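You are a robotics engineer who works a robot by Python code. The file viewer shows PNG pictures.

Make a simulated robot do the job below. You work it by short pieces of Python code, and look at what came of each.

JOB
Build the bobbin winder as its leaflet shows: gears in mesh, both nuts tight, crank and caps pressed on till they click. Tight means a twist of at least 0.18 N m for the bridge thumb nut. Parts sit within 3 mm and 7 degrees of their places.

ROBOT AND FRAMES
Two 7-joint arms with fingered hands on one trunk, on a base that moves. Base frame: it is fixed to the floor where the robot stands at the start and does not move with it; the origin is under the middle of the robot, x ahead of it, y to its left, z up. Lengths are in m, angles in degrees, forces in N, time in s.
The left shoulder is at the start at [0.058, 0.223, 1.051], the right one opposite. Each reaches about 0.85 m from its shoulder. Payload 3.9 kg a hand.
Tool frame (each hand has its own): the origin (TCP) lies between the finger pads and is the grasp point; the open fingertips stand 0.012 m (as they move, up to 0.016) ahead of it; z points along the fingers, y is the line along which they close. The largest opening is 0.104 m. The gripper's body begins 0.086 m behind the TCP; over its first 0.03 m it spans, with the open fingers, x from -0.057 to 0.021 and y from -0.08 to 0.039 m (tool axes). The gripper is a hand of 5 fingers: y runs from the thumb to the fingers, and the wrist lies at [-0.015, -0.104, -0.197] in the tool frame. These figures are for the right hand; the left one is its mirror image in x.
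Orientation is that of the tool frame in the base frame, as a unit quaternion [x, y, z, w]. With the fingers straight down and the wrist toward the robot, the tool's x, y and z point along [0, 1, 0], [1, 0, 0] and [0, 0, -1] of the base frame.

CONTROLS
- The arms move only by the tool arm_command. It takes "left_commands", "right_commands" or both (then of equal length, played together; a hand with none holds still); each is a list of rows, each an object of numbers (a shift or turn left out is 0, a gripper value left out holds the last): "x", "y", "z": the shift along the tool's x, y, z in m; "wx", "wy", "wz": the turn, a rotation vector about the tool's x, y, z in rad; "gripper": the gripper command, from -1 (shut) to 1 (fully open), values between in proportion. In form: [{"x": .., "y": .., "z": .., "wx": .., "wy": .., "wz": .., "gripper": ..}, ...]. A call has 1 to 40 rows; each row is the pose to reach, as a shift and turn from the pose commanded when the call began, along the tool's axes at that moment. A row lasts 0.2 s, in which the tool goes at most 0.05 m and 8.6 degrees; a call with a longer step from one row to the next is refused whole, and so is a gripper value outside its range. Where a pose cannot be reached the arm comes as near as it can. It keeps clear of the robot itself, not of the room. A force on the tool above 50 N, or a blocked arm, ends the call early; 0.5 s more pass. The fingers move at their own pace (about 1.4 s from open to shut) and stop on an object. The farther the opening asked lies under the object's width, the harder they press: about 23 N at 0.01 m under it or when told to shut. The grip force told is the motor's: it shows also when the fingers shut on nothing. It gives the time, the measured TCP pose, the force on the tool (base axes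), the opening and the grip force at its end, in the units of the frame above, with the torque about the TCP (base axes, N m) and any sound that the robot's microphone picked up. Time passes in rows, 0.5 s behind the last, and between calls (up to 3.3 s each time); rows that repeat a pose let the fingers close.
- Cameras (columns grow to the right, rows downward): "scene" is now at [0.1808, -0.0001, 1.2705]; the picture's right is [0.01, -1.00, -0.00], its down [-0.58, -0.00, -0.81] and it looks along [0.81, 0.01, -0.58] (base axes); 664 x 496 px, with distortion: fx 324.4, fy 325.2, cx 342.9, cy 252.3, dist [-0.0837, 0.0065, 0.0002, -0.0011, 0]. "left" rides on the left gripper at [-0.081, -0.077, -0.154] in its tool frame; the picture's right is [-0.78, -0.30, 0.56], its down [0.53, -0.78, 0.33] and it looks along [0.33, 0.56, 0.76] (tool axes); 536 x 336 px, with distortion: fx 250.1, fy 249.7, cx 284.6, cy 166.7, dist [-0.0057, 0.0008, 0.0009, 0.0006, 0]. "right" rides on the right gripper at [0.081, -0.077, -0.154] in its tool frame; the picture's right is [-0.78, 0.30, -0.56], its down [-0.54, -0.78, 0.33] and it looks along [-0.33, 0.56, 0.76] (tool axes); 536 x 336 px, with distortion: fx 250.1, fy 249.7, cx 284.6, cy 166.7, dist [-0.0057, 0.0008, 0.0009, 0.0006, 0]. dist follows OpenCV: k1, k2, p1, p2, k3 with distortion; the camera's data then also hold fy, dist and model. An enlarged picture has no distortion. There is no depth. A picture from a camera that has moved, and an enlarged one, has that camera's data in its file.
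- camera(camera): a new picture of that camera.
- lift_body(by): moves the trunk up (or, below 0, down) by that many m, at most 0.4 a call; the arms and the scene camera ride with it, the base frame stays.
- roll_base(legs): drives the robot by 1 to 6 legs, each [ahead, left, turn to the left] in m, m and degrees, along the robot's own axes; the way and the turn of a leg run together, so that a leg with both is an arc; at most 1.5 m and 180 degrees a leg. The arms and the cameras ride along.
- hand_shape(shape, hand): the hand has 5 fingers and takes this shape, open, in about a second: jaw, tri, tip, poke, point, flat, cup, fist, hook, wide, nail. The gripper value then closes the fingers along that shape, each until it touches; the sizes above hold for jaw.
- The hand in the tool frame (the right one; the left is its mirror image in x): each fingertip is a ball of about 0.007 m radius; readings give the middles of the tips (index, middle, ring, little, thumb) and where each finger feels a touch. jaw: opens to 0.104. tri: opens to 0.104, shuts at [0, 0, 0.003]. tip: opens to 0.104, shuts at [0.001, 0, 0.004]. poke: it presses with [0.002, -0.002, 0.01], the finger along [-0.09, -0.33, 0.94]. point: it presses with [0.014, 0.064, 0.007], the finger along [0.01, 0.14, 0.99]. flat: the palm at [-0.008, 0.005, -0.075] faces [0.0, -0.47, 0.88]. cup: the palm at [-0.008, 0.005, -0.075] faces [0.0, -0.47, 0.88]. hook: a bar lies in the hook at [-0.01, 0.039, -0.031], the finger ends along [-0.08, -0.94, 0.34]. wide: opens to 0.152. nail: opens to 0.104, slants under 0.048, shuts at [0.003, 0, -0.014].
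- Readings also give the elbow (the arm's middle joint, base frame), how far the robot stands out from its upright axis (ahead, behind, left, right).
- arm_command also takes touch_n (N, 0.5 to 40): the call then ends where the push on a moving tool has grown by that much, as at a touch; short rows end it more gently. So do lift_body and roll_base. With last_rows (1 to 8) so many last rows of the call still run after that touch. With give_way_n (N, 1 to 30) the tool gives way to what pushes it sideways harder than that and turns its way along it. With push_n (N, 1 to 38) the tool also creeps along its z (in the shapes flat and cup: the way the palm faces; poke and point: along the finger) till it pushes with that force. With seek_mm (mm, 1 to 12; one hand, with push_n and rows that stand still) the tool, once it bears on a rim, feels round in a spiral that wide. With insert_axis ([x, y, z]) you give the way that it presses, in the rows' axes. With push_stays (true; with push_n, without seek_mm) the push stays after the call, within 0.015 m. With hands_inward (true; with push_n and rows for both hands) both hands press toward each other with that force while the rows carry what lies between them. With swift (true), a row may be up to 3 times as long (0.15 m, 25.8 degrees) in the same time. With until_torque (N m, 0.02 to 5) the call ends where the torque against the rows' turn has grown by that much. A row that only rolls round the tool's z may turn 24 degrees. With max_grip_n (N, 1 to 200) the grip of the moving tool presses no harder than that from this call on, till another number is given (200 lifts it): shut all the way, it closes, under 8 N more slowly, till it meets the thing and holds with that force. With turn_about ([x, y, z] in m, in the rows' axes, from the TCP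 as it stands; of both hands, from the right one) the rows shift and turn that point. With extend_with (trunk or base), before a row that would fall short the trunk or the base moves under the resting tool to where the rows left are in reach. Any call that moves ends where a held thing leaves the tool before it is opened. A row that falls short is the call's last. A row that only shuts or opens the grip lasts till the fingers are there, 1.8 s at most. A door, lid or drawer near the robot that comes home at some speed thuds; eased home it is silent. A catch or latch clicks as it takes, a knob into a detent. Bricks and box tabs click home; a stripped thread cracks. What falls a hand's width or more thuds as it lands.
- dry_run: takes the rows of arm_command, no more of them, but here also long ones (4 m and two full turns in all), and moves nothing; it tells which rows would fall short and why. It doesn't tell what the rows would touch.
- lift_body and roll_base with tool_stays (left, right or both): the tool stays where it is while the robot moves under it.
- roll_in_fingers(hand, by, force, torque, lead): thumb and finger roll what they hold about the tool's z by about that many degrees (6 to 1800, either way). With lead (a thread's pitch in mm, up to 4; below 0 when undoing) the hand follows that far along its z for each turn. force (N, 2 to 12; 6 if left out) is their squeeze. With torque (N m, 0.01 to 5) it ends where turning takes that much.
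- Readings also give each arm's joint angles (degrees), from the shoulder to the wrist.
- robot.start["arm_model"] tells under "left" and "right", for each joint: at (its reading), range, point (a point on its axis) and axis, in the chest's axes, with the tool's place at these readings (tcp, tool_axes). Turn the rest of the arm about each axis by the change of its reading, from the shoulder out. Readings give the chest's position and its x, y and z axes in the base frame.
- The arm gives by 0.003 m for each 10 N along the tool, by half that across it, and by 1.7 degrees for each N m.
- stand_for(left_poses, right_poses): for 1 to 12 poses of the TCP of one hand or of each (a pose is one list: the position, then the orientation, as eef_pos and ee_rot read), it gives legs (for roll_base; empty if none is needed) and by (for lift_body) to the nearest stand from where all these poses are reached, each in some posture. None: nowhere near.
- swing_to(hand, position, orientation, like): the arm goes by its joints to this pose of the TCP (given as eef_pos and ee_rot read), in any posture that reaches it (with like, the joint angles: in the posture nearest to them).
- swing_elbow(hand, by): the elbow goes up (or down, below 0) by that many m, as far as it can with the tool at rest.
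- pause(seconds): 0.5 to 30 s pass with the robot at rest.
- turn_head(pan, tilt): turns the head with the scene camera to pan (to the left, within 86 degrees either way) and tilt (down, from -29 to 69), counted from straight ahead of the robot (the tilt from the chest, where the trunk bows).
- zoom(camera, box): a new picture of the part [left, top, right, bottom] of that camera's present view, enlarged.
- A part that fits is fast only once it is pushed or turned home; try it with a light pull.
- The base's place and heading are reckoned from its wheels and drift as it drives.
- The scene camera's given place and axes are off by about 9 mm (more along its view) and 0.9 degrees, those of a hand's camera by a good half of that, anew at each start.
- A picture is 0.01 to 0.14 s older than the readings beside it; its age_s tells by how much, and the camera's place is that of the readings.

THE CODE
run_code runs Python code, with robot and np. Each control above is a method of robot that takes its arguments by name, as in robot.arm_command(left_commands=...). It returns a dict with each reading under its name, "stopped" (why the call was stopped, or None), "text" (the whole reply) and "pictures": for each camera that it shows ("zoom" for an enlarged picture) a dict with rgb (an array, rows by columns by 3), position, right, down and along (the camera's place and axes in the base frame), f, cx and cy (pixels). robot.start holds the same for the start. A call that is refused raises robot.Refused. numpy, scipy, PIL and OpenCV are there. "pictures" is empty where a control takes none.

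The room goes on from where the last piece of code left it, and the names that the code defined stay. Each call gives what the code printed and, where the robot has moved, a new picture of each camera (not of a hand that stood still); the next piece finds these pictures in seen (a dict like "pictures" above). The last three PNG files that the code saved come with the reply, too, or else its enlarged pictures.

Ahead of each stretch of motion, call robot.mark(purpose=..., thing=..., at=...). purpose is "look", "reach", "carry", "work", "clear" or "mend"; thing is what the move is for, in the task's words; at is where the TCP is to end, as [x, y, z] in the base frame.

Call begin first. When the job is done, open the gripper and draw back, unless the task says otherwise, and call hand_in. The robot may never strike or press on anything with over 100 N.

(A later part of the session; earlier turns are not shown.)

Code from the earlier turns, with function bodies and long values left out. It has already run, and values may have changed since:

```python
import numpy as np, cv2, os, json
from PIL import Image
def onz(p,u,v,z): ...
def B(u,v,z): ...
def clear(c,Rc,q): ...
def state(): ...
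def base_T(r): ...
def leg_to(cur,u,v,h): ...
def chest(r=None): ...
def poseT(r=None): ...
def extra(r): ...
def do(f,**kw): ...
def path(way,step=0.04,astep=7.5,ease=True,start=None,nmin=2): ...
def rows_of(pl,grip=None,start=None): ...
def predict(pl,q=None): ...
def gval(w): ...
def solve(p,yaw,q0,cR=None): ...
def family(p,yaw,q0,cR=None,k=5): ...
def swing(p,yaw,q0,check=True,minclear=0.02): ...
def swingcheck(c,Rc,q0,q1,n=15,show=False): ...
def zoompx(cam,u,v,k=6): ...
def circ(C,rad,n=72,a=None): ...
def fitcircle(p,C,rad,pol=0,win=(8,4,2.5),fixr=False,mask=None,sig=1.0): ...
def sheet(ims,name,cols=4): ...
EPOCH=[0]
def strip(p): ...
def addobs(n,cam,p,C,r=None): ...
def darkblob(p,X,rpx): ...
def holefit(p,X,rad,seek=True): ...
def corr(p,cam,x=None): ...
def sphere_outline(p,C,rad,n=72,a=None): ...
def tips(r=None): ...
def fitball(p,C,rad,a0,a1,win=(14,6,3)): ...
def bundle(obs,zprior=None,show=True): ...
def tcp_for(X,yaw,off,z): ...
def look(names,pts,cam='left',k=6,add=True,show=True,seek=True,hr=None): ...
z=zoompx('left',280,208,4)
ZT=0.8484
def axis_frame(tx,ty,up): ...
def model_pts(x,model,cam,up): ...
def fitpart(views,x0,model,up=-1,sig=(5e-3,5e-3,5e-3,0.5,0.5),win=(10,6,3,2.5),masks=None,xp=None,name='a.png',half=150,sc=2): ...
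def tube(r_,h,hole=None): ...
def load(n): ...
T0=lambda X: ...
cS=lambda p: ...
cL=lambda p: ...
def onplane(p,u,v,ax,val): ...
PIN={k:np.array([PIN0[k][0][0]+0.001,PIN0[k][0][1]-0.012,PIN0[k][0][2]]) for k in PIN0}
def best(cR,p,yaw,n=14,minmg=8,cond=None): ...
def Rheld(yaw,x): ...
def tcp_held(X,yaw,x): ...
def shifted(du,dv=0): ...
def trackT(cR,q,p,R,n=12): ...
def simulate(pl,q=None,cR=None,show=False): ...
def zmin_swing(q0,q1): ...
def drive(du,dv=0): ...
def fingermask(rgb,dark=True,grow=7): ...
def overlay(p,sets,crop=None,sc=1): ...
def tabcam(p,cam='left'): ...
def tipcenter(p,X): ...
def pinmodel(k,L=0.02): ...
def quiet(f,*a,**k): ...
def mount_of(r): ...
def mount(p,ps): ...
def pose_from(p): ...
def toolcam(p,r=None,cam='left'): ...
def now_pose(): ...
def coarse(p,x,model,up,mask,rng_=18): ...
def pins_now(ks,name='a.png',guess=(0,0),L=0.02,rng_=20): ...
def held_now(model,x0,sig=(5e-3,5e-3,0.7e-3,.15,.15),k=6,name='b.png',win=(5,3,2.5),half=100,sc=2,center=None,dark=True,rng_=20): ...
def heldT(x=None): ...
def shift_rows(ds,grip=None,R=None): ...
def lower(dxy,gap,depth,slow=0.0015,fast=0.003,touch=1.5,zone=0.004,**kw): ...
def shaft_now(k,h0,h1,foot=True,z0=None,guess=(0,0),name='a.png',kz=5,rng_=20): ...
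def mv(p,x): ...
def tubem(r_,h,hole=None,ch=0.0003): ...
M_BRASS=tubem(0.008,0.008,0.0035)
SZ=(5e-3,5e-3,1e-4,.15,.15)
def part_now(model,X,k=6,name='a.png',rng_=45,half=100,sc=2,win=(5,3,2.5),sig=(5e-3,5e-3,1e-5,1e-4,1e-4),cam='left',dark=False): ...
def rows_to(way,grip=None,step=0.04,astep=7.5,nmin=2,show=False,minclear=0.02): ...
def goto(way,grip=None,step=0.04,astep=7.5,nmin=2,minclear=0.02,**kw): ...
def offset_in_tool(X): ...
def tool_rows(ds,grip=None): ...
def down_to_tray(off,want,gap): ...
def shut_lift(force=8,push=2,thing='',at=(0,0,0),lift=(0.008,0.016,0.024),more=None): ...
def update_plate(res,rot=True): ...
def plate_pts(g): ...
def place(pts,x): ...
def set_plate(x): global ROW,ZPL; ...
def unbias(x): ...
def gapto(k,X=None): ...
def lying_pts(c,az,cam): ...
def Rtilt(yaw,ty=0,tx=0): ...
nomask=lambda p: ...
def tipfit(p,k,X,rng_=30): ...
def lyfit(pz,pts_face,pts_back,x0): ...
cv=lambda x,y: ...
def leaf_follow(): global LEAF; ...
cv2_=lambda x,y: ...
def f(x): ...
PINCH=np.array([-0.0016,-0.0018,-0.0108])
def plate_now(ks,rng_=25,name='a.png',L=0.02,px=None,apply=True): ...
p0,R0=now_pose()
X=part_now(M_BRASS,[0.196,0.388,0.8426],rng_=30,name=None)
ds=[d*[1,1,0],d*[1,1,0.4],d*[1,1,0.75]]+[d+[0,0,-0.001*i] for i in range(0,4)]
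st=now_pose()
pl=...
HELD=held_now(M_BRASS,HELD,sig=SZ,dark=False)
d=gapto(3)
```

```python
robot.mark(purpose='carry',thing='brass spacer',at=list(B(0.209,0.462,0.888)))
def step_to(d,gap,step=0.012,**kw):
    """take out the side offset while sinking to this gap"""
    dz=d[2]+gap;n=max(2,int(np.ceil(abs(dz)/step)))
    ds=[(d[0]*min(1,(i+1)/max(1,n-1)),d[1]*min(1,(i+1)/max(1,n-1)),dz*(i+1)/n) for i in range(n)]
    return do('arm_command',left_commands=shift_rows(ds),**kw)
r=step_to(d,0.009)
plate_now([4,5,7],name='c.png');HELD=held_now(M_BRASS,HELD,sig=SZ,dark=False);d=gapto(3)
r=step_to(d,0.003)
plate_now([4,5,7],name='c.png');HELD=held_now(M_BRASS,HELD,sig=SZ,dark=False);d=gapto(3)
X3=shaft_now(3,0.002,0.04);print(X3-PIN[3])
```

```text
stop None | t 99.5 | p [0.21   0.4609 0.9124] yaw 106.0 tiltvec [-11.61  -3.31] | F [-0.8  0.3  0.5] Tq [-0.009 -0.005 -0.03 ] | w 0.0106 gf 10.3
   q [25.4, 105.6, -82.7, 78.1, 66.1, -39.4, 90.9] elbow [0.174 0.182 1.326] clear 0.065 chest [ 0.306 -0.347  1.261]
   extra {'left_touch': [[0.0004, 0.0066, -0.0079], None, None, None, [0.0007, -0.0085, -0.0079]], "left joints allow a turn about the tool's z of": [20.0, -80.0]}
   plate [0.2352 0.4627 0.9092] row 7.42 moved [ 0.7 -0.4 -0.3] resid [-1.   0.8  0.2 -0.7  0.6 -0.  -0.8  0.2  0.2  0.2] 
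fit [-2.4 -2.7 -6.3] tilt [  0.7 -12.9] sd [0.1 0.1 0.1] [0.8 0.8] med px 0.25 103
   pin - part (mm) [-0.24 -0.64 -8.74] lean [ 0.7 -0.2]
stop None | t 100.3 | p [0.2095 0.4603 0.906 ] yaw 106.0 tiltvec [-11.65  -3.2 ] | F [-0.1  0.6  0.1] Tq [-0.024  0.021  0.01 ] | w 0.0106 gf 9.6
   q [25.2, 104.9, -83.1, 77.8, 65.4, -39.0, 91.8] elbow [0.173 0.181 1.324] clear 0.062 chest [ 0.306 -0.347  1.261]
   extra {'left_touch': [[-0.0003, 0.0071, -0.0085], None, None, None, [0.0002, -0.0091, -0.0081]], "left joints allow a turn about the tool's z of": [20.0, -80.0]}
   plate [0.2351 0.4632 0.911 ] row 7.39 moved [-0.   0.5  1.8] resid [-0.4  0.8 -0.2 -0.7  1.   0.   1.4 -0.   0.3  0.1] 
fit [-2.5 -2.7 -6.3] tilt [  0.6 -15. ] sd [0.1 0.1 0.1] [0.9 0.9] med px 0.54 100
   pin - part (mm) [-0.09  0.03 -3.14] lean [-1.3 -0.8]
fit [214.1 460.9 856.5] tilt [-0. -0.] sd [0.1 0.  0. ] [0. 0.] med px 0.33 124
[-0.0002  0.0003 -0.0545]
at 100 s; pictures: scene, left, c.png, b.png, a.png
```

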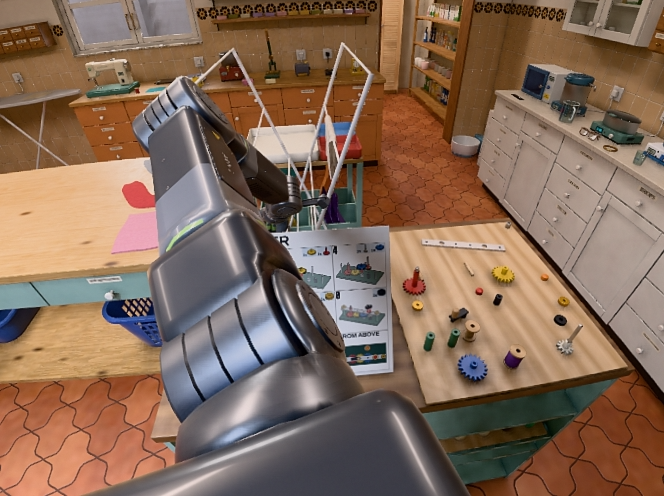

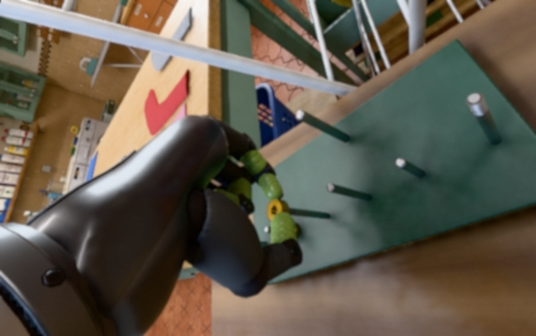

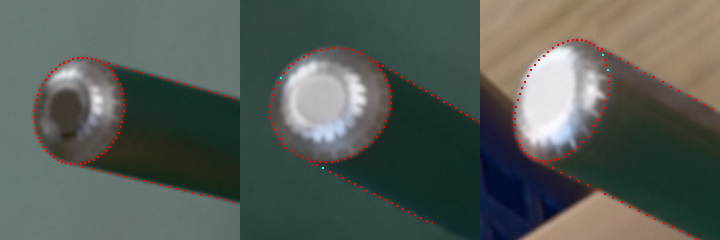

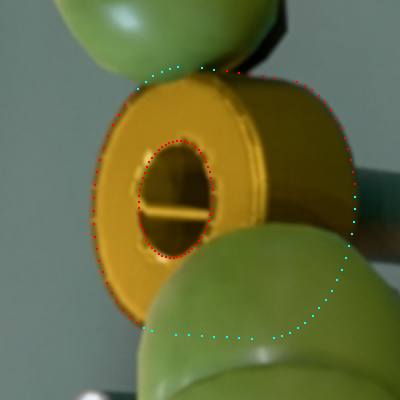

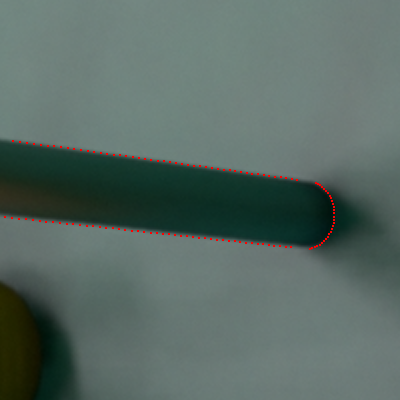

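```python
def ease_in(dxy,gap,depth,st=0.0008,touch=1.5):
    zs=[];z_=0
    while z_<gap+depth-1e-6:
        z_=min(z_+(0.002 if z_<gap-0.0025 else st),gap+depth);zs.append(z_)
    return do('arm_command',left_commands=shift_rows([(dxy[0],dxy[1],-z_) for z_ in zs]),touch_n=touch)
r=ease_in((-0.0001,0.0001),0.0031,0.0075)
HELD=held_now(M_BRASS[:3],HELD,sig=SZ,dark=False)
```

```text
stop stopped in row 7 (left hand): the force on the tool changed by as much as was asked; the commanded pose now lies on the row's line, as far along as the tool got | t 102.1 | p [0.2084 0.4608 0.9016] yaw 106.0 tiltvec [-11.65  -3.2 ] | F [-1.1 -0.2  0.7] Tq [ 0.017  0.01  -0.01 ] | w 0.0106 gf 10.2
   q [25.1, 104.2, -83.4, 77.3, 65.0, -38.7, 92.4] elbow [0.17  0.181 1.32 ] clear 0.06 chest [ 0.306 -0.348  1.261]
   extra {'left_touch': [[-0.0002, 0.0072, -0.0078], None, None, None, [0.0014, -0.0098, -0.0075]], "left joints allow a turn about the tool's z of": [20.0, -80.0], 'stopped in row 7 (left hand)': "the force on the tool changed by as much as was asked; the commanded pose now lies on the row's line, as far along as the tool got"}
fit [-2.6 -2.8 -6.3] tilt [  0.1 -14.6] sd [0.1 0.1 0.1] [2.8 1.4] med px 0.25 40
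at 102 s; pictures: scene, left, b.png
```

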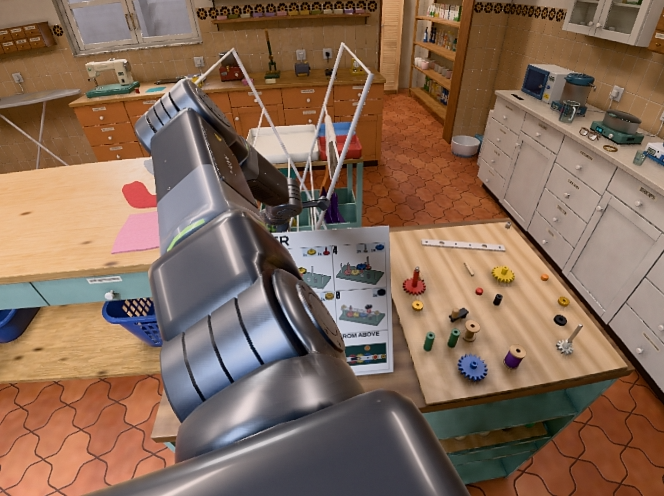

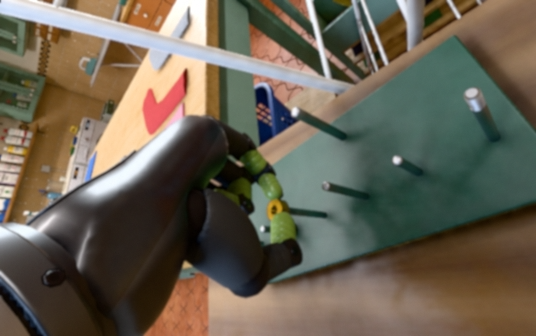

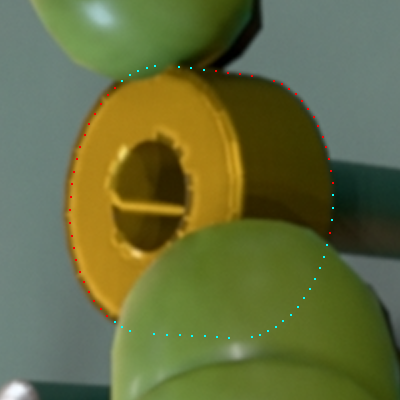

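```python
plate_now([4,5,7],name='c.png');HELD=held_now(M_BRASS,HELD,sig=SZ,dark=False);d=gapto(3)
r=do('pause',seconds=0.6)
```

```text
plate [0.2348 0.462  0.9093] row 7.37 moved [-0.3 -1.2 -1.7] resid [-0.7  1.1  0.1 -0.8  0.6 -0.1 -0.8 -0.   0.2  0.2] 
fit [-2.6 -2.6 -6.3] tilt [  0.9 -15.4] sd [0.1 0.1 0.1] [0.9 0.7] med px 0.46 100
   pin - part (mm) [-0.03  0.15  1.93] lean [-1.7 -0.6]
stop None | t 102.7 | p [0.2089 0.4608 0.9018] yaw 106.0 tiltvec [-11.65  -3.2 ] | F [-1.1 -0.4  0. ] Tq [ 0.007 -0.031 -0.02 ] | w 0.0106 gf 10.2
   q [25.1, 104.2, -83.3, 77.3, 65.0, -38.9, 92.4] elbow [0.173 0.183 1.32 ] clear 0.06 chest [ 0.306 -0.348  1.261]
   extra {'left_mean force': [-0.16, 0.21, 0.63], 'left_touch': [[0.0, 0.0083, -0.0077], None, None, None, [0.0013, -0.0088, -0.0078]], 'right_mean force': [-0.22, 0.3, 0.13]}
at 103 s; pictures: scene, c.png, b.png
```

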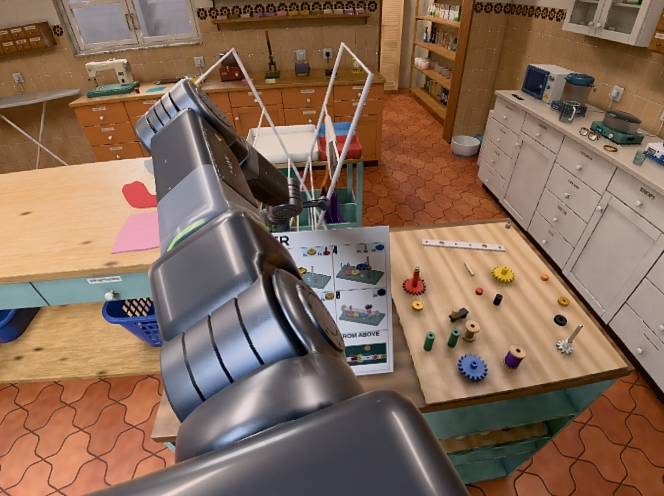

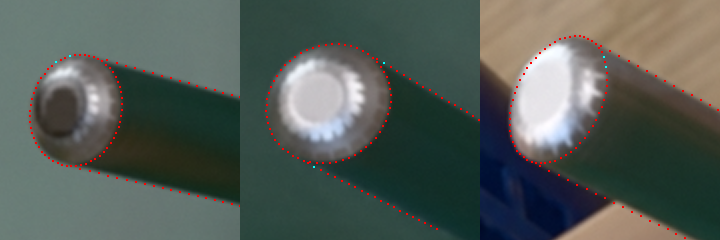

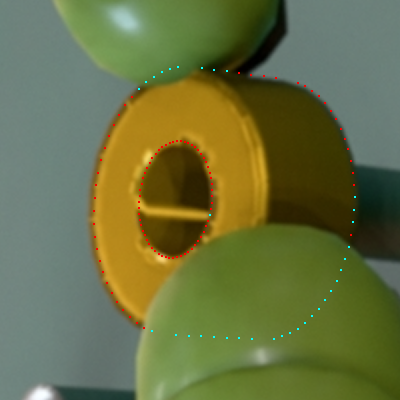

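```python
r=ease_in((-0.0001,0.0001),0,0.0056,st=0.0007,touch=2.0)
HELD=held_now(M_BRASS[:3],HELD,sig=SZ,dark=False)
```

```text
stop stopped in row 4 (left hand): the force on the tool changed by as much as was asked; the commanded pose now lies on the row's line, as far along as the tool got | t 104.0 | p [0.2092 0.4607 0.9004] yaw 106.0 tiltvec [-11.61  -3.31] | F [-0.1  0.4 -0.2] Tq [ 0.014 -0.003 -0.03 ] | w 0.0105 gf 9.9
   q [25.0, 104.1, -83.3, 77.2, 65.1, -38.7, 92.3] elbow [0.173 0.183 1.32 ] clear 0.06 chest [ 0.306 -0.347  1.261]
   extra {'left_touch': [[-0.0005, 0.0062, -0.0084], None, None, None, [0.0004, -0.0087, -0.0083]], "left joints allow a turn about the tool's z of": [20.0, -80.0], 'stopped in row 4 (left hand)': "the force on the tool changed by as much as was asked; the commanded pose now lies on the row's line, as far along as the tool got"}
fit [-1.7 -2.1 -6.3] tilt [ -3.2 -11.3] sd [0.1 0.2 0.1] [3.5 1.6] med px 0.33 41
at 104 s; pictures: scene, b.png
```

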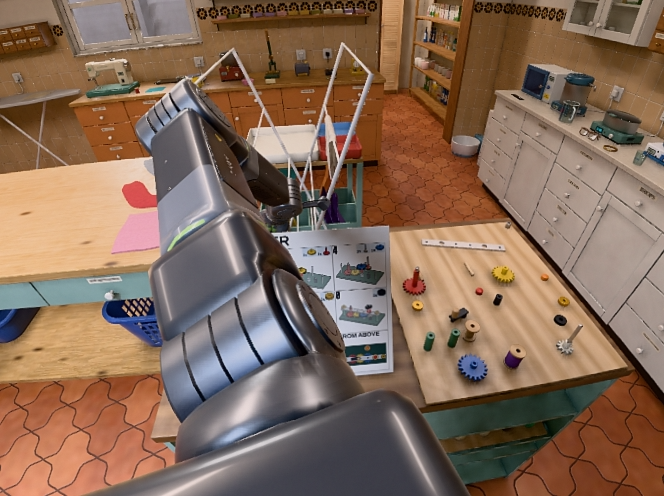

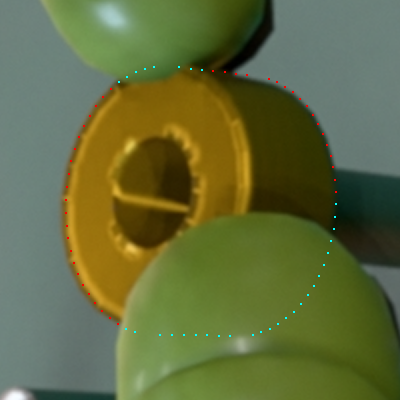

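```python
plate_now([4,5,7],name=('c.png'))
for zt in (-0.0063,-0.0075,-0.0087):
    x=held_now(M_BRASS,[-0.002-(-0.0063-zt)*0.53,-0.0022-(-0.0063-zt)*0.5,zt,-0.03,-0.2],sig=SZ,dark=False,name='b.png',sc=3);HELD=x;d=gapto(3)
x=held_now(M_BRASS,[-0.0026,-0.0028,-0.0075,-0.03,-0.2],sig=(5e-3,5e-3,3e-3,.15,.15),dark=False,name='b.png',sc=3)
x1=fitpart([toolcam(z)],[-0.0026,-0.0019,-0.0068,0,0],M_BRASS,sig=(5e-3,5e-3,3e-3,.15,.15),win=(4,2.5),masks=[fingermask(z['rgb'],False)],name=None)
x1=fitpart([toolcam(load('244_zoom'))],[-0.0016,-0.0019,-0.0068,0.04,-0.1],M_BRASS,sig=(5e-3,5e-3,3e-3,.15,.15),win=(4,2.5),masks=[fingermask(load('244_zoom')['rgb'],False)],name=None)
```

```text
plate [0.2366 0.4632 0.9097] row 7.47 moved [1.8 1.2 0.4] resid [-1.4  0.7  0.2 -0.8  0.9  0.1 -0.2  0.2  0.4  0.2] 
fit [-1.6 -2.2 -6.3] tilt [  0.3 -10.2] sd [0.1 0.1 0.1] [1.1 0.9] med px 0.53 95
   pin - part (mm) [ 0.65 -0.41  2.81] lean [3.4 0.2]
fit [-2.3 -2.9 -7.5] tilt [  0.6 -10.8] sd [0.1 0.1 0.1] [1.1 0.9] med px 0.47 93
   pin - part (mm) [-0.46  0.02  1.79] lean [2.7 0.3]
fit [-2.8 -3.8 -8.7] tilt [ 3.1 -9.4] sd [0.1 0.1 0.1] [0.9 0.8] med px 0.49 97
   pin - part (mm) [-1.42  0.62  0.72] lean [3.3 3.1]
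fit [-1.  -1.6 -5.3] tilt [ -0.7 -10. ] sd [0.6 0.5 0.9] [1.2 0.9] med px 0.53 94
fit [-2.8 -2.1 -7.2] tilt [ 1.8 -1. ] sd [0.5 0.5 0.8] [1.2 1.1] med px 0.3 130
fit [-2.1 -2.3 -7.4] tilt [ 3.3 -7.9] sd [0.5 0.6 0.9] [1.2 0.9] med px 0.48 101
at 104 s; pictures: c.png, b.png
```

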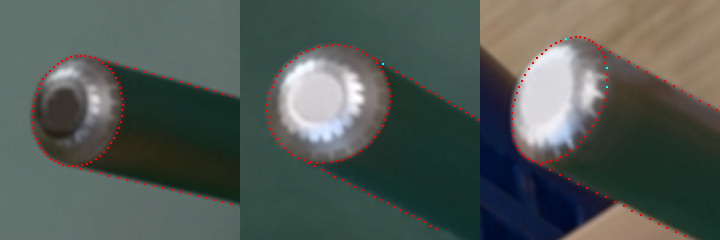

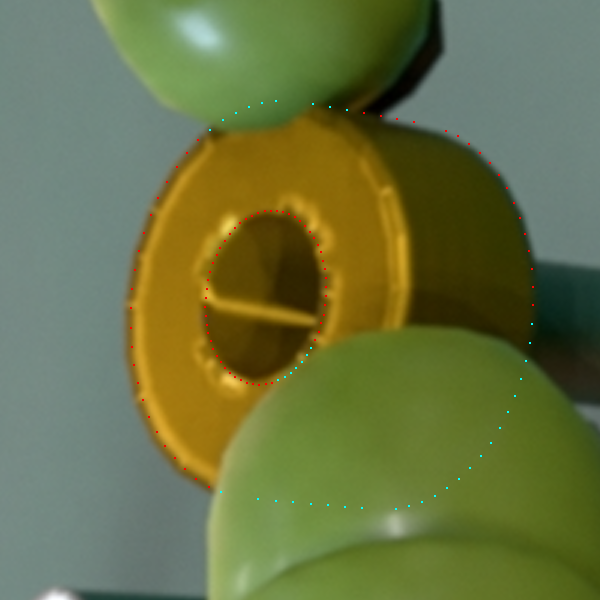

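```python
ds=[(-0.0005,0.0002,0.0),(-0.0009,0.00035,0.0)]+[(-0.0009,0.00035,-0.0007*i) for i in range(1,9)]
r=do('arm_command',left_commands=shift_rows(ds),touch_n=2.0)
HELD=held_now(M_BRASS[:3],[-0.0023,-0.0029,-0.0075,0,-0.2],sig=SZ,dark=False,sc=3)
```

```text
stop stopped in row 5 (left hand): the force on the tool changed by as much as was asked; the commanded pose now lies on the row's line, as far along as the tool got | t 105.6 | p [0.2083 0.4602 0.9019] yaw 106.0 tiltvec [-11.65  -3.2 ] | F [ 0.   0.9 -0.3] Tq [0.015 0.033 0.   ] | w 0.01 gf 4.3
   q [25.0, 104.1, -83.5, 77.1, 65.2, -38.5, 92.3] elbow [0.173 0.183 1.32 ] clear 0.06 chest [ 0.306 -0.347  1.261]
   extra {'left_touch': [[-0.0012, 0.0061, -0.0091], None, None, None, [-0.0013, -0.0085, -0.0104]], "left joints allow a turn about the tool's z of": [20.0, -80.0], 'stopped in row 5 (left hand)': "the force on the tool changed by as much as was asked; the commanded pose now lies on the row's line, as far along as the tool got"}
fit [-3.1 -3.6 -7.5] tilt [  1.5 -15.3] sd [0.1 0.1 0.1] [3.  1.3] med px 0.28 40
at 106 s; pictures: scene, b.png
```

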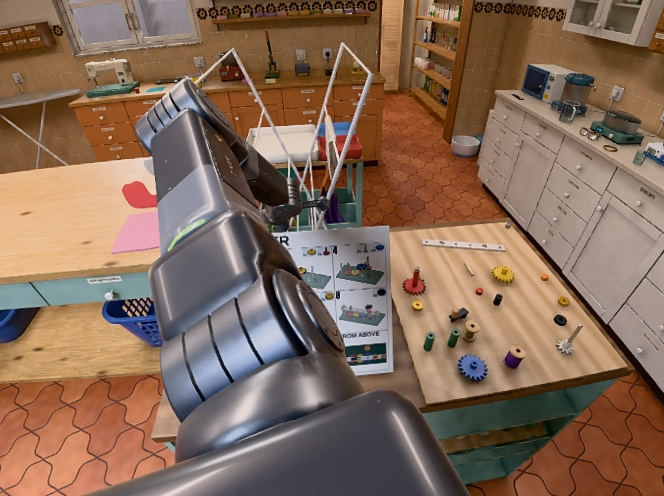

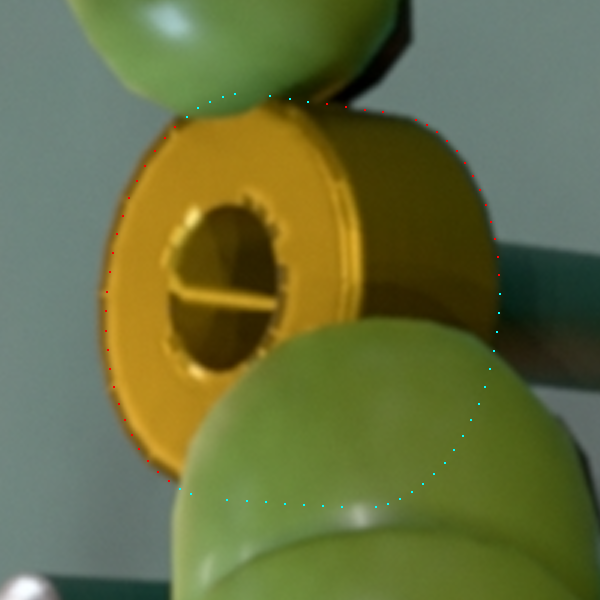

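```python
plate_now([4,5,7],name='c.png');X3=shaft_now(3,0.002,0.04,name='a.png');print('shaft - pnp',(X3-PIN[3])[:2]*1e3)
p0,R0=now_pose();ey=R0[:,1]*[1,1,0];ey/=np.linalg.norm(ey);ex=np.array([-ey[1],ey[0],0])
for zt in (-0.0055,-0.0063,-0.0075,-0.0087):
    HELD=quiet(held_now,M_BRASS,[-0.0026-(-0.0063-zt)*0.53,-0.0028-(-0.0063-zt)*0.5,zt,0.0,-0.26],sig=SZ,dark=False,name='b.png',sc=3)
    b,axx=heldT(unbias(HELD));d=PIN[3]-b;print(zt,'pin-part along x %.2f y %.2f depth %.2f'%(d@ex*1e3,d@ey*1e3,d[2]*1e3),'lean x %.1f y %.1f'%(np.degrees(axx@ex),np.degrees(axx@ey)))
```

```text
plate [0.2355 0.4614 0.9092] row 7.54 moved [-1.  -1.8 -0.5] resid [-1.1  1.   0.1 -0.9  0.8 -0.  -0.9  0.1  0.3  0.3] 
fit [214.7 459.1 854.7] tilt [ 0. -0.] sd [0.1 0.  0. ] [0. 0.] med px 0.46 124
shaft - pnp [-0.0544  0.4132]
-0.0055 pin-part along x -1.41 y -1.07 depth 3.57 lean x 1.2 y 0.7
-0.0063 pin-part along x -0.74 y -0.58 depth 2.90 lean x 1.9 y 1.7
-0.0075 pin-part along x 0.22 y 0.08 depth 1.88 lean x 2.2 y 1.9
-0.0087 pin-part along x 1.18 y 0.78 depth 0.86 lean x 2.7 y 2.2
at 106 s; pictures: c.png, a.png, b.png
```

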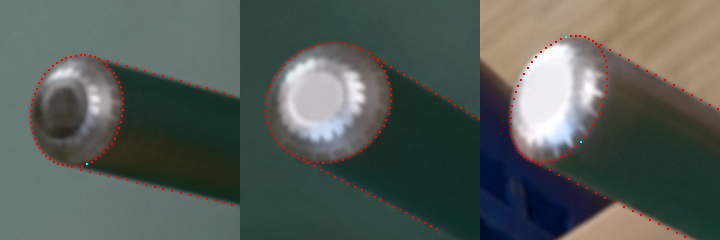

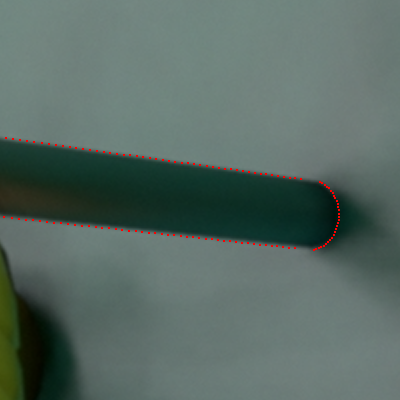

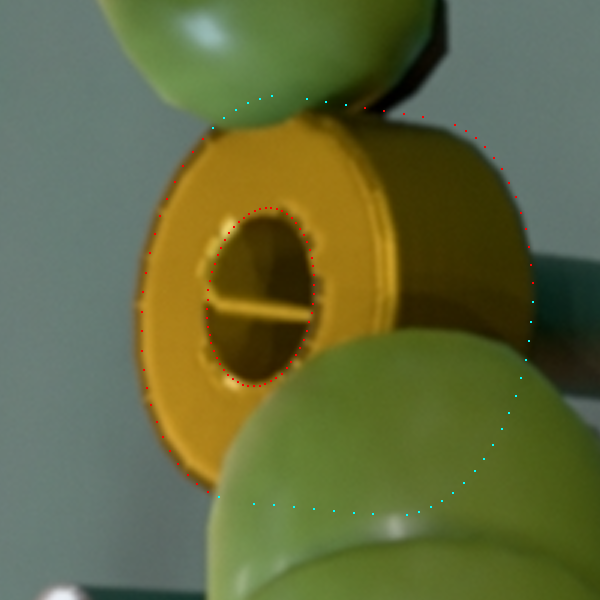

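```python
def wiggle(n,dz,rad,c=(0,0),per=5,touch=3.5,fade=None):
    ds=[]
    for i in range(1,n+1):
        a=2*np.pi*i/per;r_=rad*(1 if i<n else 0)
        ds.append((c[0]+r_*np.cos(a)*0.6,c[1]+r_*np.sin(a),-dz*i))
    return do('arm_command',left_commands=shift_rows(ds),touch_n=touch)
r=wiggle(12,0.0004,0.0006,c=(0.0003,0))
HELD=held_now(M_BRASS[:3],[-0.0028,-0.0031,-0.0073,0,-0.23],sig=SZ,dark=False,sc=3)
```

```text
stop None | t 108.3 | p [0.2096 0.4601 0.8978] yaw 106.0 tiltvec [-11.65  -3.2 ] | F [1.3 0.9 0.1] Tq [0. 0. 0.] | w 0.01 gf 4.6
   q [24.9, 103.6, -83.8, 76.7, 64.8, -38.2, 92.9] elbow [0.176 0.181 1.315] clear 0.058 chest [ 0.306 -0.347  1.261]
   extra {'left_touch': [[-0.0012, 0.0059, -0.0082], None, None, None, [-0.0008, -0.0088, -0.0118]], "left joints allow a turn about the tool's z of": [20.0, -80.0]}
fit [-3.3 -3.6 -7.3] tilt [  1.2 -17.7] sd [0.1 0.1 0.1] [2.4 1.1] med px 0.2 40
at 108 s; pictures: scene, left, b.png
```

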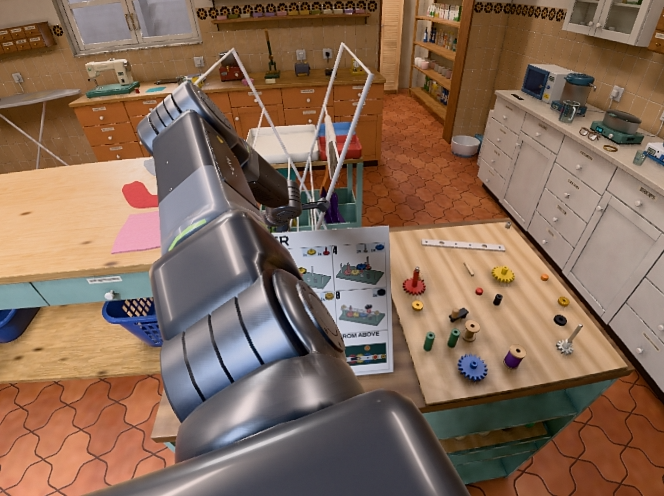

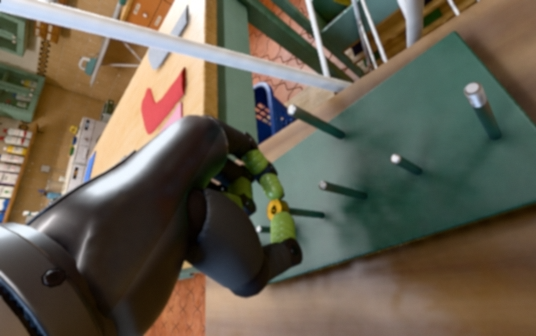

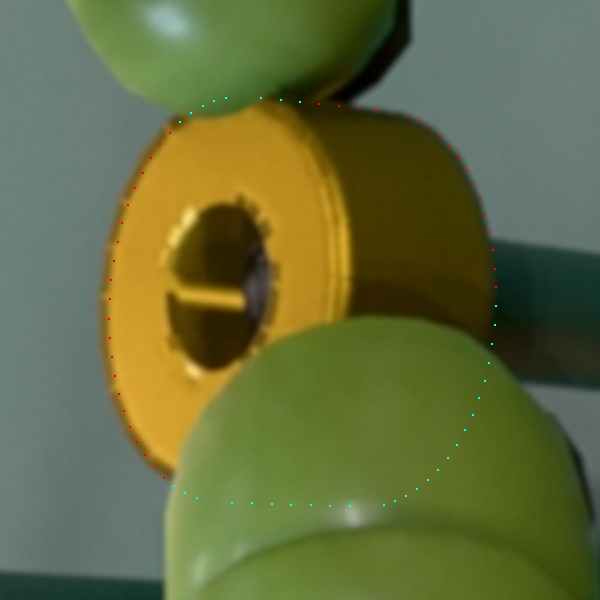

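```python
r=do('arm_command',left_commands=shift_rows([(0.0004,-0.0001,-0.001*i) for i in range(1,8)]),touch_n=3.5)
a=zoompx('left',282,208,6);Image.fromarray(a['rgb']).save('a.png')
def release_up(w,thing,to,yaw=104,wait=3,rise=(0.008,0.022)):
    robot.mark(purpose='clear',thing=thing,at=list(B(*to)))
    st=now_pose();pl=[st]*wait+[(st[0]+[0,0,h],st[1]) for h in rise];pl+=path([(to,yaw)],start=pl[-1],step=0.03)
    q,m,mx=simulate(pl);print('   plan',q.round(0),m,mx);assert m>0.02
    return do('arm_command',left_commands=rows_of(pl,gval(w),start=st))
if r['stopped'] is None:
    r=release_up(0.027,'brass spacer',(0.212,0.47,0.96))
    a=zoompx('left',350,215,3);Image.fromarray(a['rgb']).save('b.png')
```

```text
stop None | t 110.0 | p [0.2079 0.4615 0.892 ] yaw 106.0 tiltvec [-11.55  -3.16] | F [ 1.8  1.4 -0.2] Tq [-0.041  0.01   0.   ] | w 0.01 gf 4.7
   q [24.7, 102.7, -84.2, 76.0, 64.4, -37.7, 93.5] elbow [0.175 0.184 1.312] clear 0.054 chest [ 0.306 -0.348  1.261]
   extra {'left_touch': [[-0.0012, 0.0061, -0.0091], None, None, None, [-0.0006, -0.0096, -0.0121]], "left joints allow a turn about the tool's z of": [20.0, -80.0]}
   plan [ 29. 114. -87.  82.  72. -26.  89.] 0.055 7.0
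stop None | t 112.7 | p [0.2105 0.4693 0.9614] yaw 103.9 tiltvec [-0.11 -0.04] | F [ 1.   0.8 -0.2] Tq [ 0.031  0.007 -0.01 ] | w 0.0268 gf 0.1
   q [28.1, 114.3, -86.8, 81.7, 72.8, -25.3, 88.6] elbow [0.15  0.154 1.367] clear 0.089 chest [ 0.305 -0.35   1.262]
   extra {"left joints allow a turn about the tool's z of": [10.0, -100.0]}
at 113 s; pictures: scene, left, a.png, b.png
```

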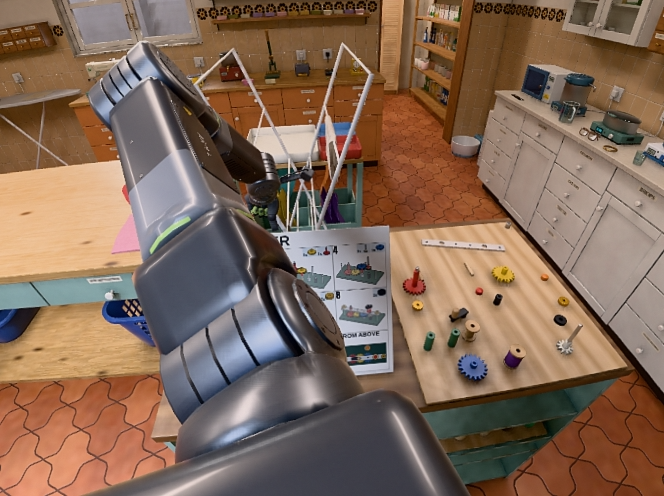

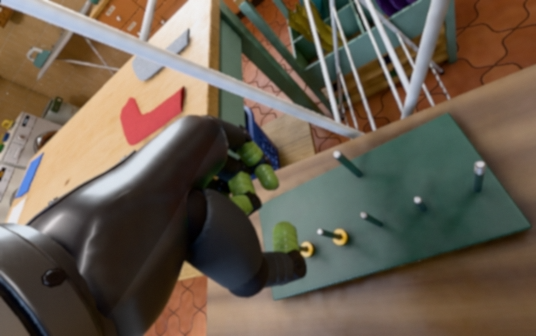

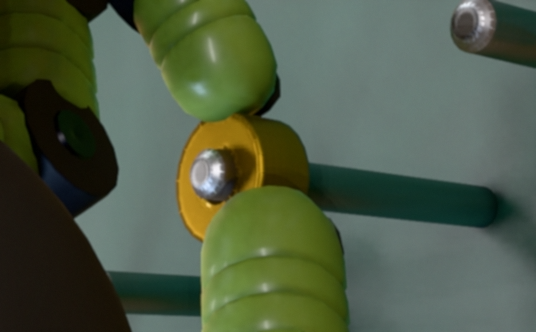

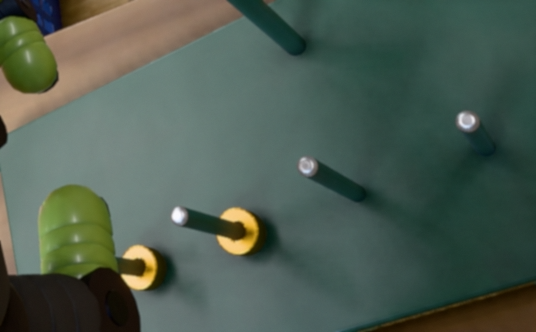

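```python
robot.mark(purpose='reach',thing='grey spacer',at=list(B(0.947,0.512,0.862)))
r=drive(0.925-poseT()[0][0],0.012)
r=do('hand_shape',shape='tri',hand='left');print(r['left_fingertips'])
```

```text
stop None | t 117.2 | p [0.9165 0.4885 0.96  ] yaw 105.0 tiltvec [-0.21 -0.09] | F [ 0.6 -0.1 -0.7] Tq [-0.012 -0.019  0.01 ] | w 0.0268 gf 0.1
   q [28.1, 114.3, -86.8, 81.8, 72.7, -25.3, 88.8] elbow [0.858 0.176 1.366] clear 0.407 chest [ 1.024 -0.329  1.262]
   base [ 1.0551 -0.3217 17.15  ] min clear 0.089
stop None | t 118.1 | p [0.916  0.4884 0.9597] yaw 105.0 tiltvec [-0.06 -0.15] | F [-0.  -0.4  0. ] Tq [ 0.01  -0.017  0.   ] | w 0.0956 gf 0.0
   q [28.1, 114.3, -86.8, 81.8, 72.6, -25.4, 88.8] elbow [0.858 0.176 1.366] clear 0.406 chest [ 1.023 -0.328  1.263]
[[-0.0082, 0.0548, 0.0035], [0.0085, 0.0529, 0.0042], [0.0248, -0.0071, -0.0546], [0.0369, -0.0087, -0.0619], [-0.001, -0.0575, 0.0026]]
at 118 s; pictures: scene, right, left
```

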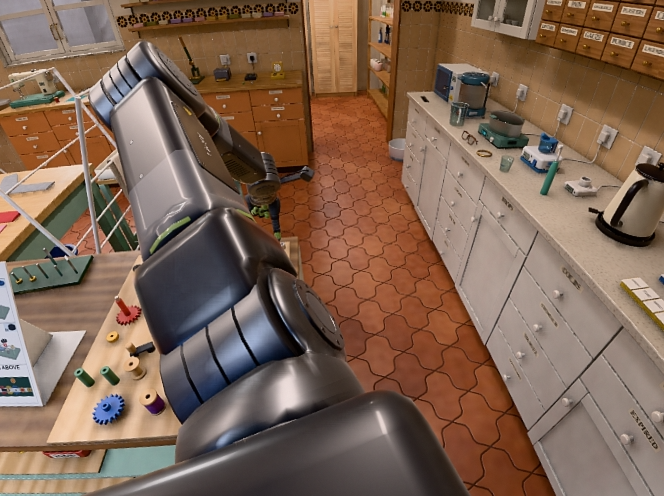

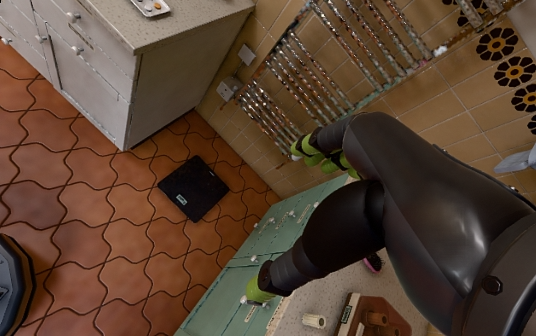

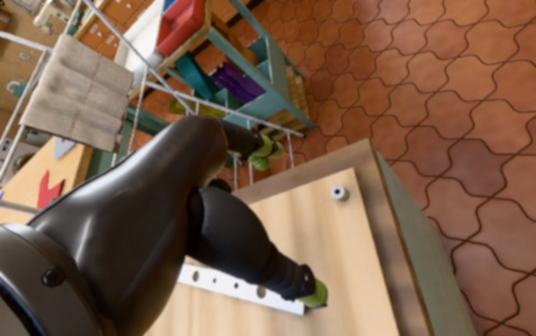

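```python
M_GREY=tubem(0.0079,0.018,0.0035)
def on_tray(u,v,h):
    vv=tabcam(robot.camera(camera='left')['pictures']['left']);X=onz(vv,u,v,ZT+h);X[2]=ZT;return X
X=part_now(M_GREY,on_tray(338,191,0.018),rng_=25)
TRI=(0.0,0.001)
tgt=tcp_for(X,105,TRI,0.888)
r=goto([(tgt+[-0.004,-0.004,0.03],105),(tgt,105)],grip=gval(0.032),step=0.025,nmin=6);print(r['left_fingertips'])
X=part_now(M_GREY,X,rng_=30,name='b.png');print(offset_in_tool(X))
```

```text
fit [928.1 527.1 848.4] tilt [0. 0.] sd [0.1 0.1 0. ] [0. 0.] med px 0.51 155
   plan: rows 6 q [ 27.  99. -89.  64.  77. -22.  85.] clear 0.402 max dq 5.1
stop None | t 119.8 | p [0.9271 0.5247 0.889 ] yaw 105.0 tiltvec [-0.21 -0.09] | F [ 0.9 -0.2 -0.1] Tq [ 0.027 -0.007 -0.04 ] | w 0.0352 gf 0.1
   q [27.1, 99.4, -88.7, 64.1, 77.8, -21.9, 83.7] elbow [0.89  0.207 1.294] clear 0.402 chest [ 1.023 -0.327  1.263]
   extra {"left joints allow a turn about the tool's z of": [10.0, -70.0]}
[[-0.0083, 0.0223, 0.0038], [0.0084, 0.0232, 0.0038], [0.0248, -0.0071, -0.0546], [0.0359, -0.007, -0.0622], [-0.0007, -0.028, 0.0026]]
fit [927.9 527.4 848.4] tilt [-0.  0.] sd [0.1 0.  0. ] [0. 0.] med px 0.67 154
[0.0004 0.0006 0.0403]
at 120 s; pictures: scene, left, a.png, b.png
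```

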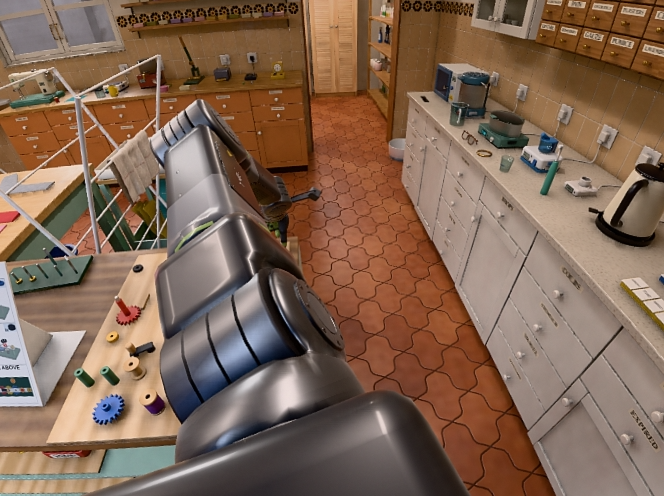

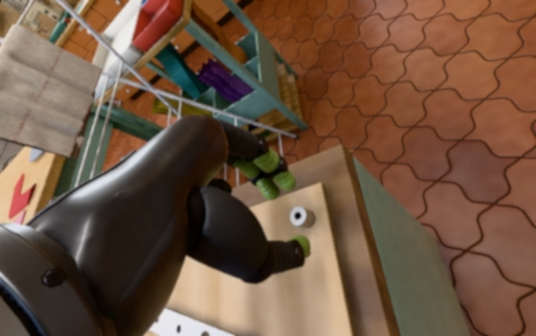

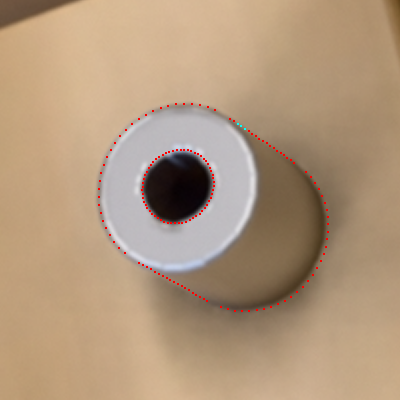

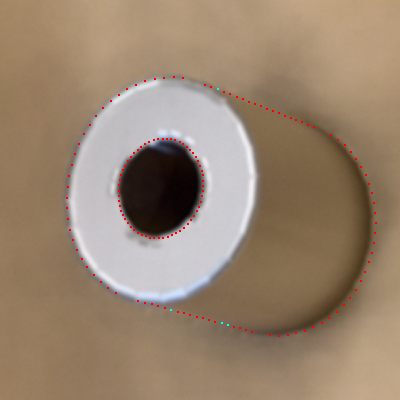

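```python
M_GREY=tubem(0.00775,0.018,0.0034)
off=offset_in_tool(X);dz=off[2]-0.0150
r=do('arm_command',left_commands=tool_rows([(off[0]-TRI[0],off[1]-TRI[1],dz*s) for s in (0.25,0.5,0.7,0.85,1.0)]),touch_n=2.5)
zt=offset_in_tool(X)[2];print('tray in tool',zt)
HELD=held_now(M_GREY,[0,0.001,zt,0,0],sig=(5e-3,5e-3,1e-3,.15,.15),dark=False,name='a.png',half=120)
r=do('arm_command',left_commands=[{'gripper':-1}]*2,max_grip_n=14);print(r['left_fingertips'])
H2=held_now(M_GREY,HELD,sig=SZ,dark=False,half=120)
```

```text
stop None | t 121.3 | p [0.9264 0.5237 0.8628] yaw 105.0 tiltvec [-0.06 -0.15] | F [ 0.3 -0.1 -0.3] Tq [0.   0.   0.01] | w 0.0317 gf 0.0
   q [25.9, 96.0, -90.4, 61.3, 76.2, -19.6, 87.0] elbow [0.898 0.209 1.275] clear 0.403 chest [ 1.023 -0.327  1.263]
   extra {"left joints allow a turn about the tool's z of": [10.0, -60.0]}
tray in tool 0.015829955355047935
fit [-0.4  2.  16.1] tilt [ 0.4 -0.5] sd [0.3 0.2 0.5] [0.4 0.4] med px 0.34 155
stop None | t 123.1 | p [0.9263 0.5235 0.8628] yaw 105.0 tiltvec [-0.06 -0.15] | F [0.4 0.7 0.3] Tq [-0.038 -0.034 -0.02 ] | w 0.0077 gf 9.8
   q [25.9, 96.0, -90.4, 61.3, 76.2, -19.7, 87.0] elbow [0.898 0.209 1.275] clear 0.403 chest [ 1.023 -0.327  1.263]
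   extra {'left_mean force': [-0.05, 0.15, 0.14], 'left_touch': [[-0.0055, 0.0064, 0.0038], [0.0053, 0.0071, 0.0033], None, None, [-0.0011, -0.0058, 0.0022]], 'right_mean force': [0.09, 0.01, 0.03], "left joints allow a turn about the tool's z of": [10.0, -60.0]}
[[-0.009, 0.0095, 0.004], [0.0087, 0.0111, 0.0038], [0.0252, -0.0064, -0.0587], [0.0364, -0.0075, -0.066], [-0.0005, -0.0121, 0.0032]]
fit [-1.4  0.2 16. ] tilt [ 2.9 -2.4] sd [0.1 0.2 0.1] [0.6 0.5] med px 0.3 103
at 123 s; pictures: scene, left, a.png, b.png
```

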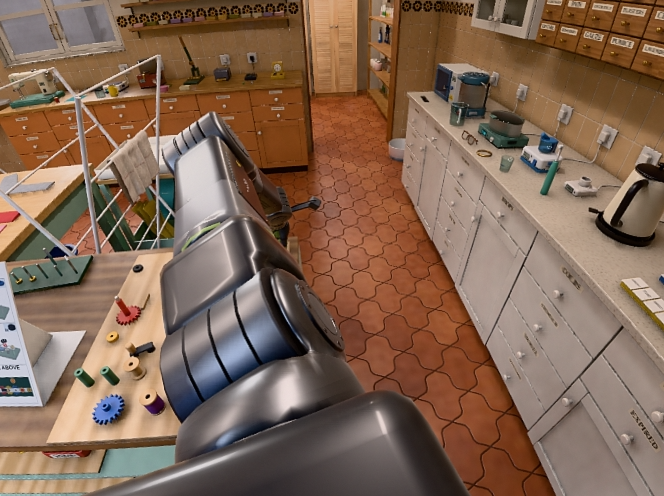

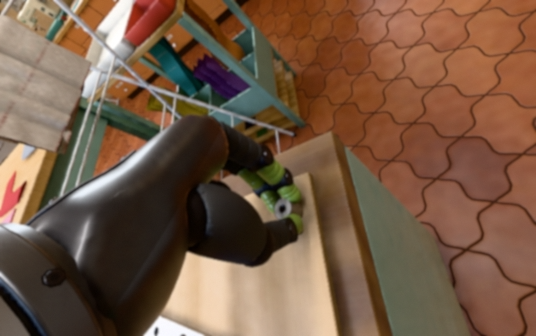

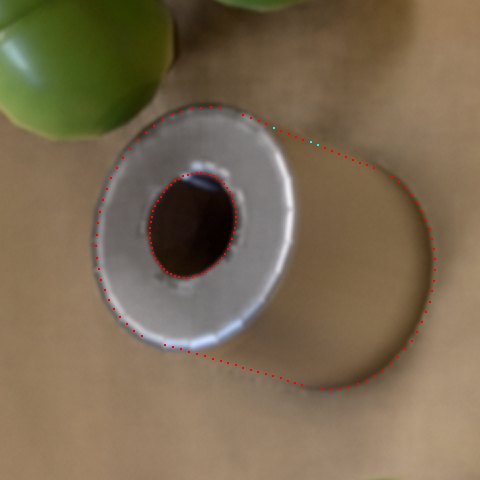

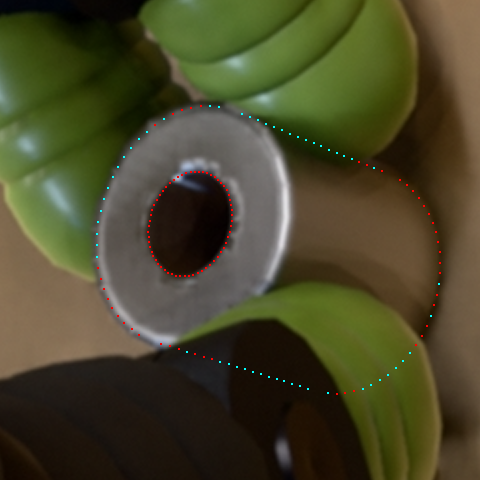

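```python
HELD=H2
def drive(du,dv=0,h1=None):
    u,v,h=base_T(state());cR=chest()
    m=min(min(clear(cR[0]+np.array([du,dv,0])*s,cR[1],state()['left_joint angles']).values()) for s in np.linspace(0,1,12))
    assert m>0.025,m
    r=do('roll_base',legs=[leg_to((u,v,h),u+du,v+dv,h if h1 is None else h1)]);EPOCH[0]+=1;print('   base',np.round(base_T(r),4),'min clear',m);return r
def lift_to(way,thing,at,lift=(0.008,0.018),step=0.04):
    robot.mark(purpose='carry',thing=thing,at=list(B(*at)))
    st=now_pose();pl=[(st[0]+[0,0,h],st[1]) for h in lift];pl+=path(way,start=pl[-1],step=step);q,m,mx=simulate(pl);print('   plan',q.round(0),m,mx);assert m>0.02
    return do('arm_command',left_commands=rows_of(pl,start=st))
r=lift_to([((0.924,0.505,0.93),105),((0.918,0.474,0.965),105)],'grey spacer',(0.256,0.465,0.915))
HELD=held_now(M_GREY,HELD,sig=SZ,dark=False,half=120,name='a.png')
r=drive(0.256-poseT()[0][0],-0.008)
```

```text
plan [ 28. 117. -87.  87.  68. -26.  95.] 0.402 6.2
stop None | t 125.0 | p [0.9175 0.4727 0.9626] yaw 105.0 tiltvec [-0.06 -0.15] | F [ 0.4  0.  -1. ] Tq [ 0.015  0.033 -0.02 ] | w 0.0071 gf 12.2
   q [27.4, 116.4, -86.7, 86.3, 68.0, -25.7, 94.4] elbow [0.858 0.17  1.378] clear 0.408 chest [ 1.023 -0.328  1.263]
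   extra {'left_touch': [[-0.004, 0.0056, 0.004], [0.0051, 0.0067, 0.0045], None, None, [-0.0011, -0.0057, 0.0038]], "left joints allow a turn about the tool's z of": [20.0, -100.0]}
fit [-1.6  0.3 16. ] tilt [ 2.  -3.4] sd [0.1 0.1 0.1] [0.5 0.4] med px 0.27 102
stop None | t 129.3 | p [0.2436 0.4613 0.9648] yaw 105.7 tiltvec [-0.15  0.06] | F [-0.1  0.4  0.4] Tq [-0.031 -0.007  0.   ] | w 0.0068 gf 13.7
   q [27.3, 116.3, -86.6, 86.2, 68.3, -25.7, 94.2] elbow [0.186 0.154 1.375] clear 0.086 chest [ 0.362 -0.339  1.263]
   extra {'left_touch': [[-0.0054, 0.0063, 0.004], [0.0057, 0.0073, 0.0041], None, None, [-0.0011, -0.0061, 0.0033]]}
   base [ 0.3916 -0.3321 17.35  ] min clear 0.09
at 129 s; pictures: scene, right, left, a.png
```

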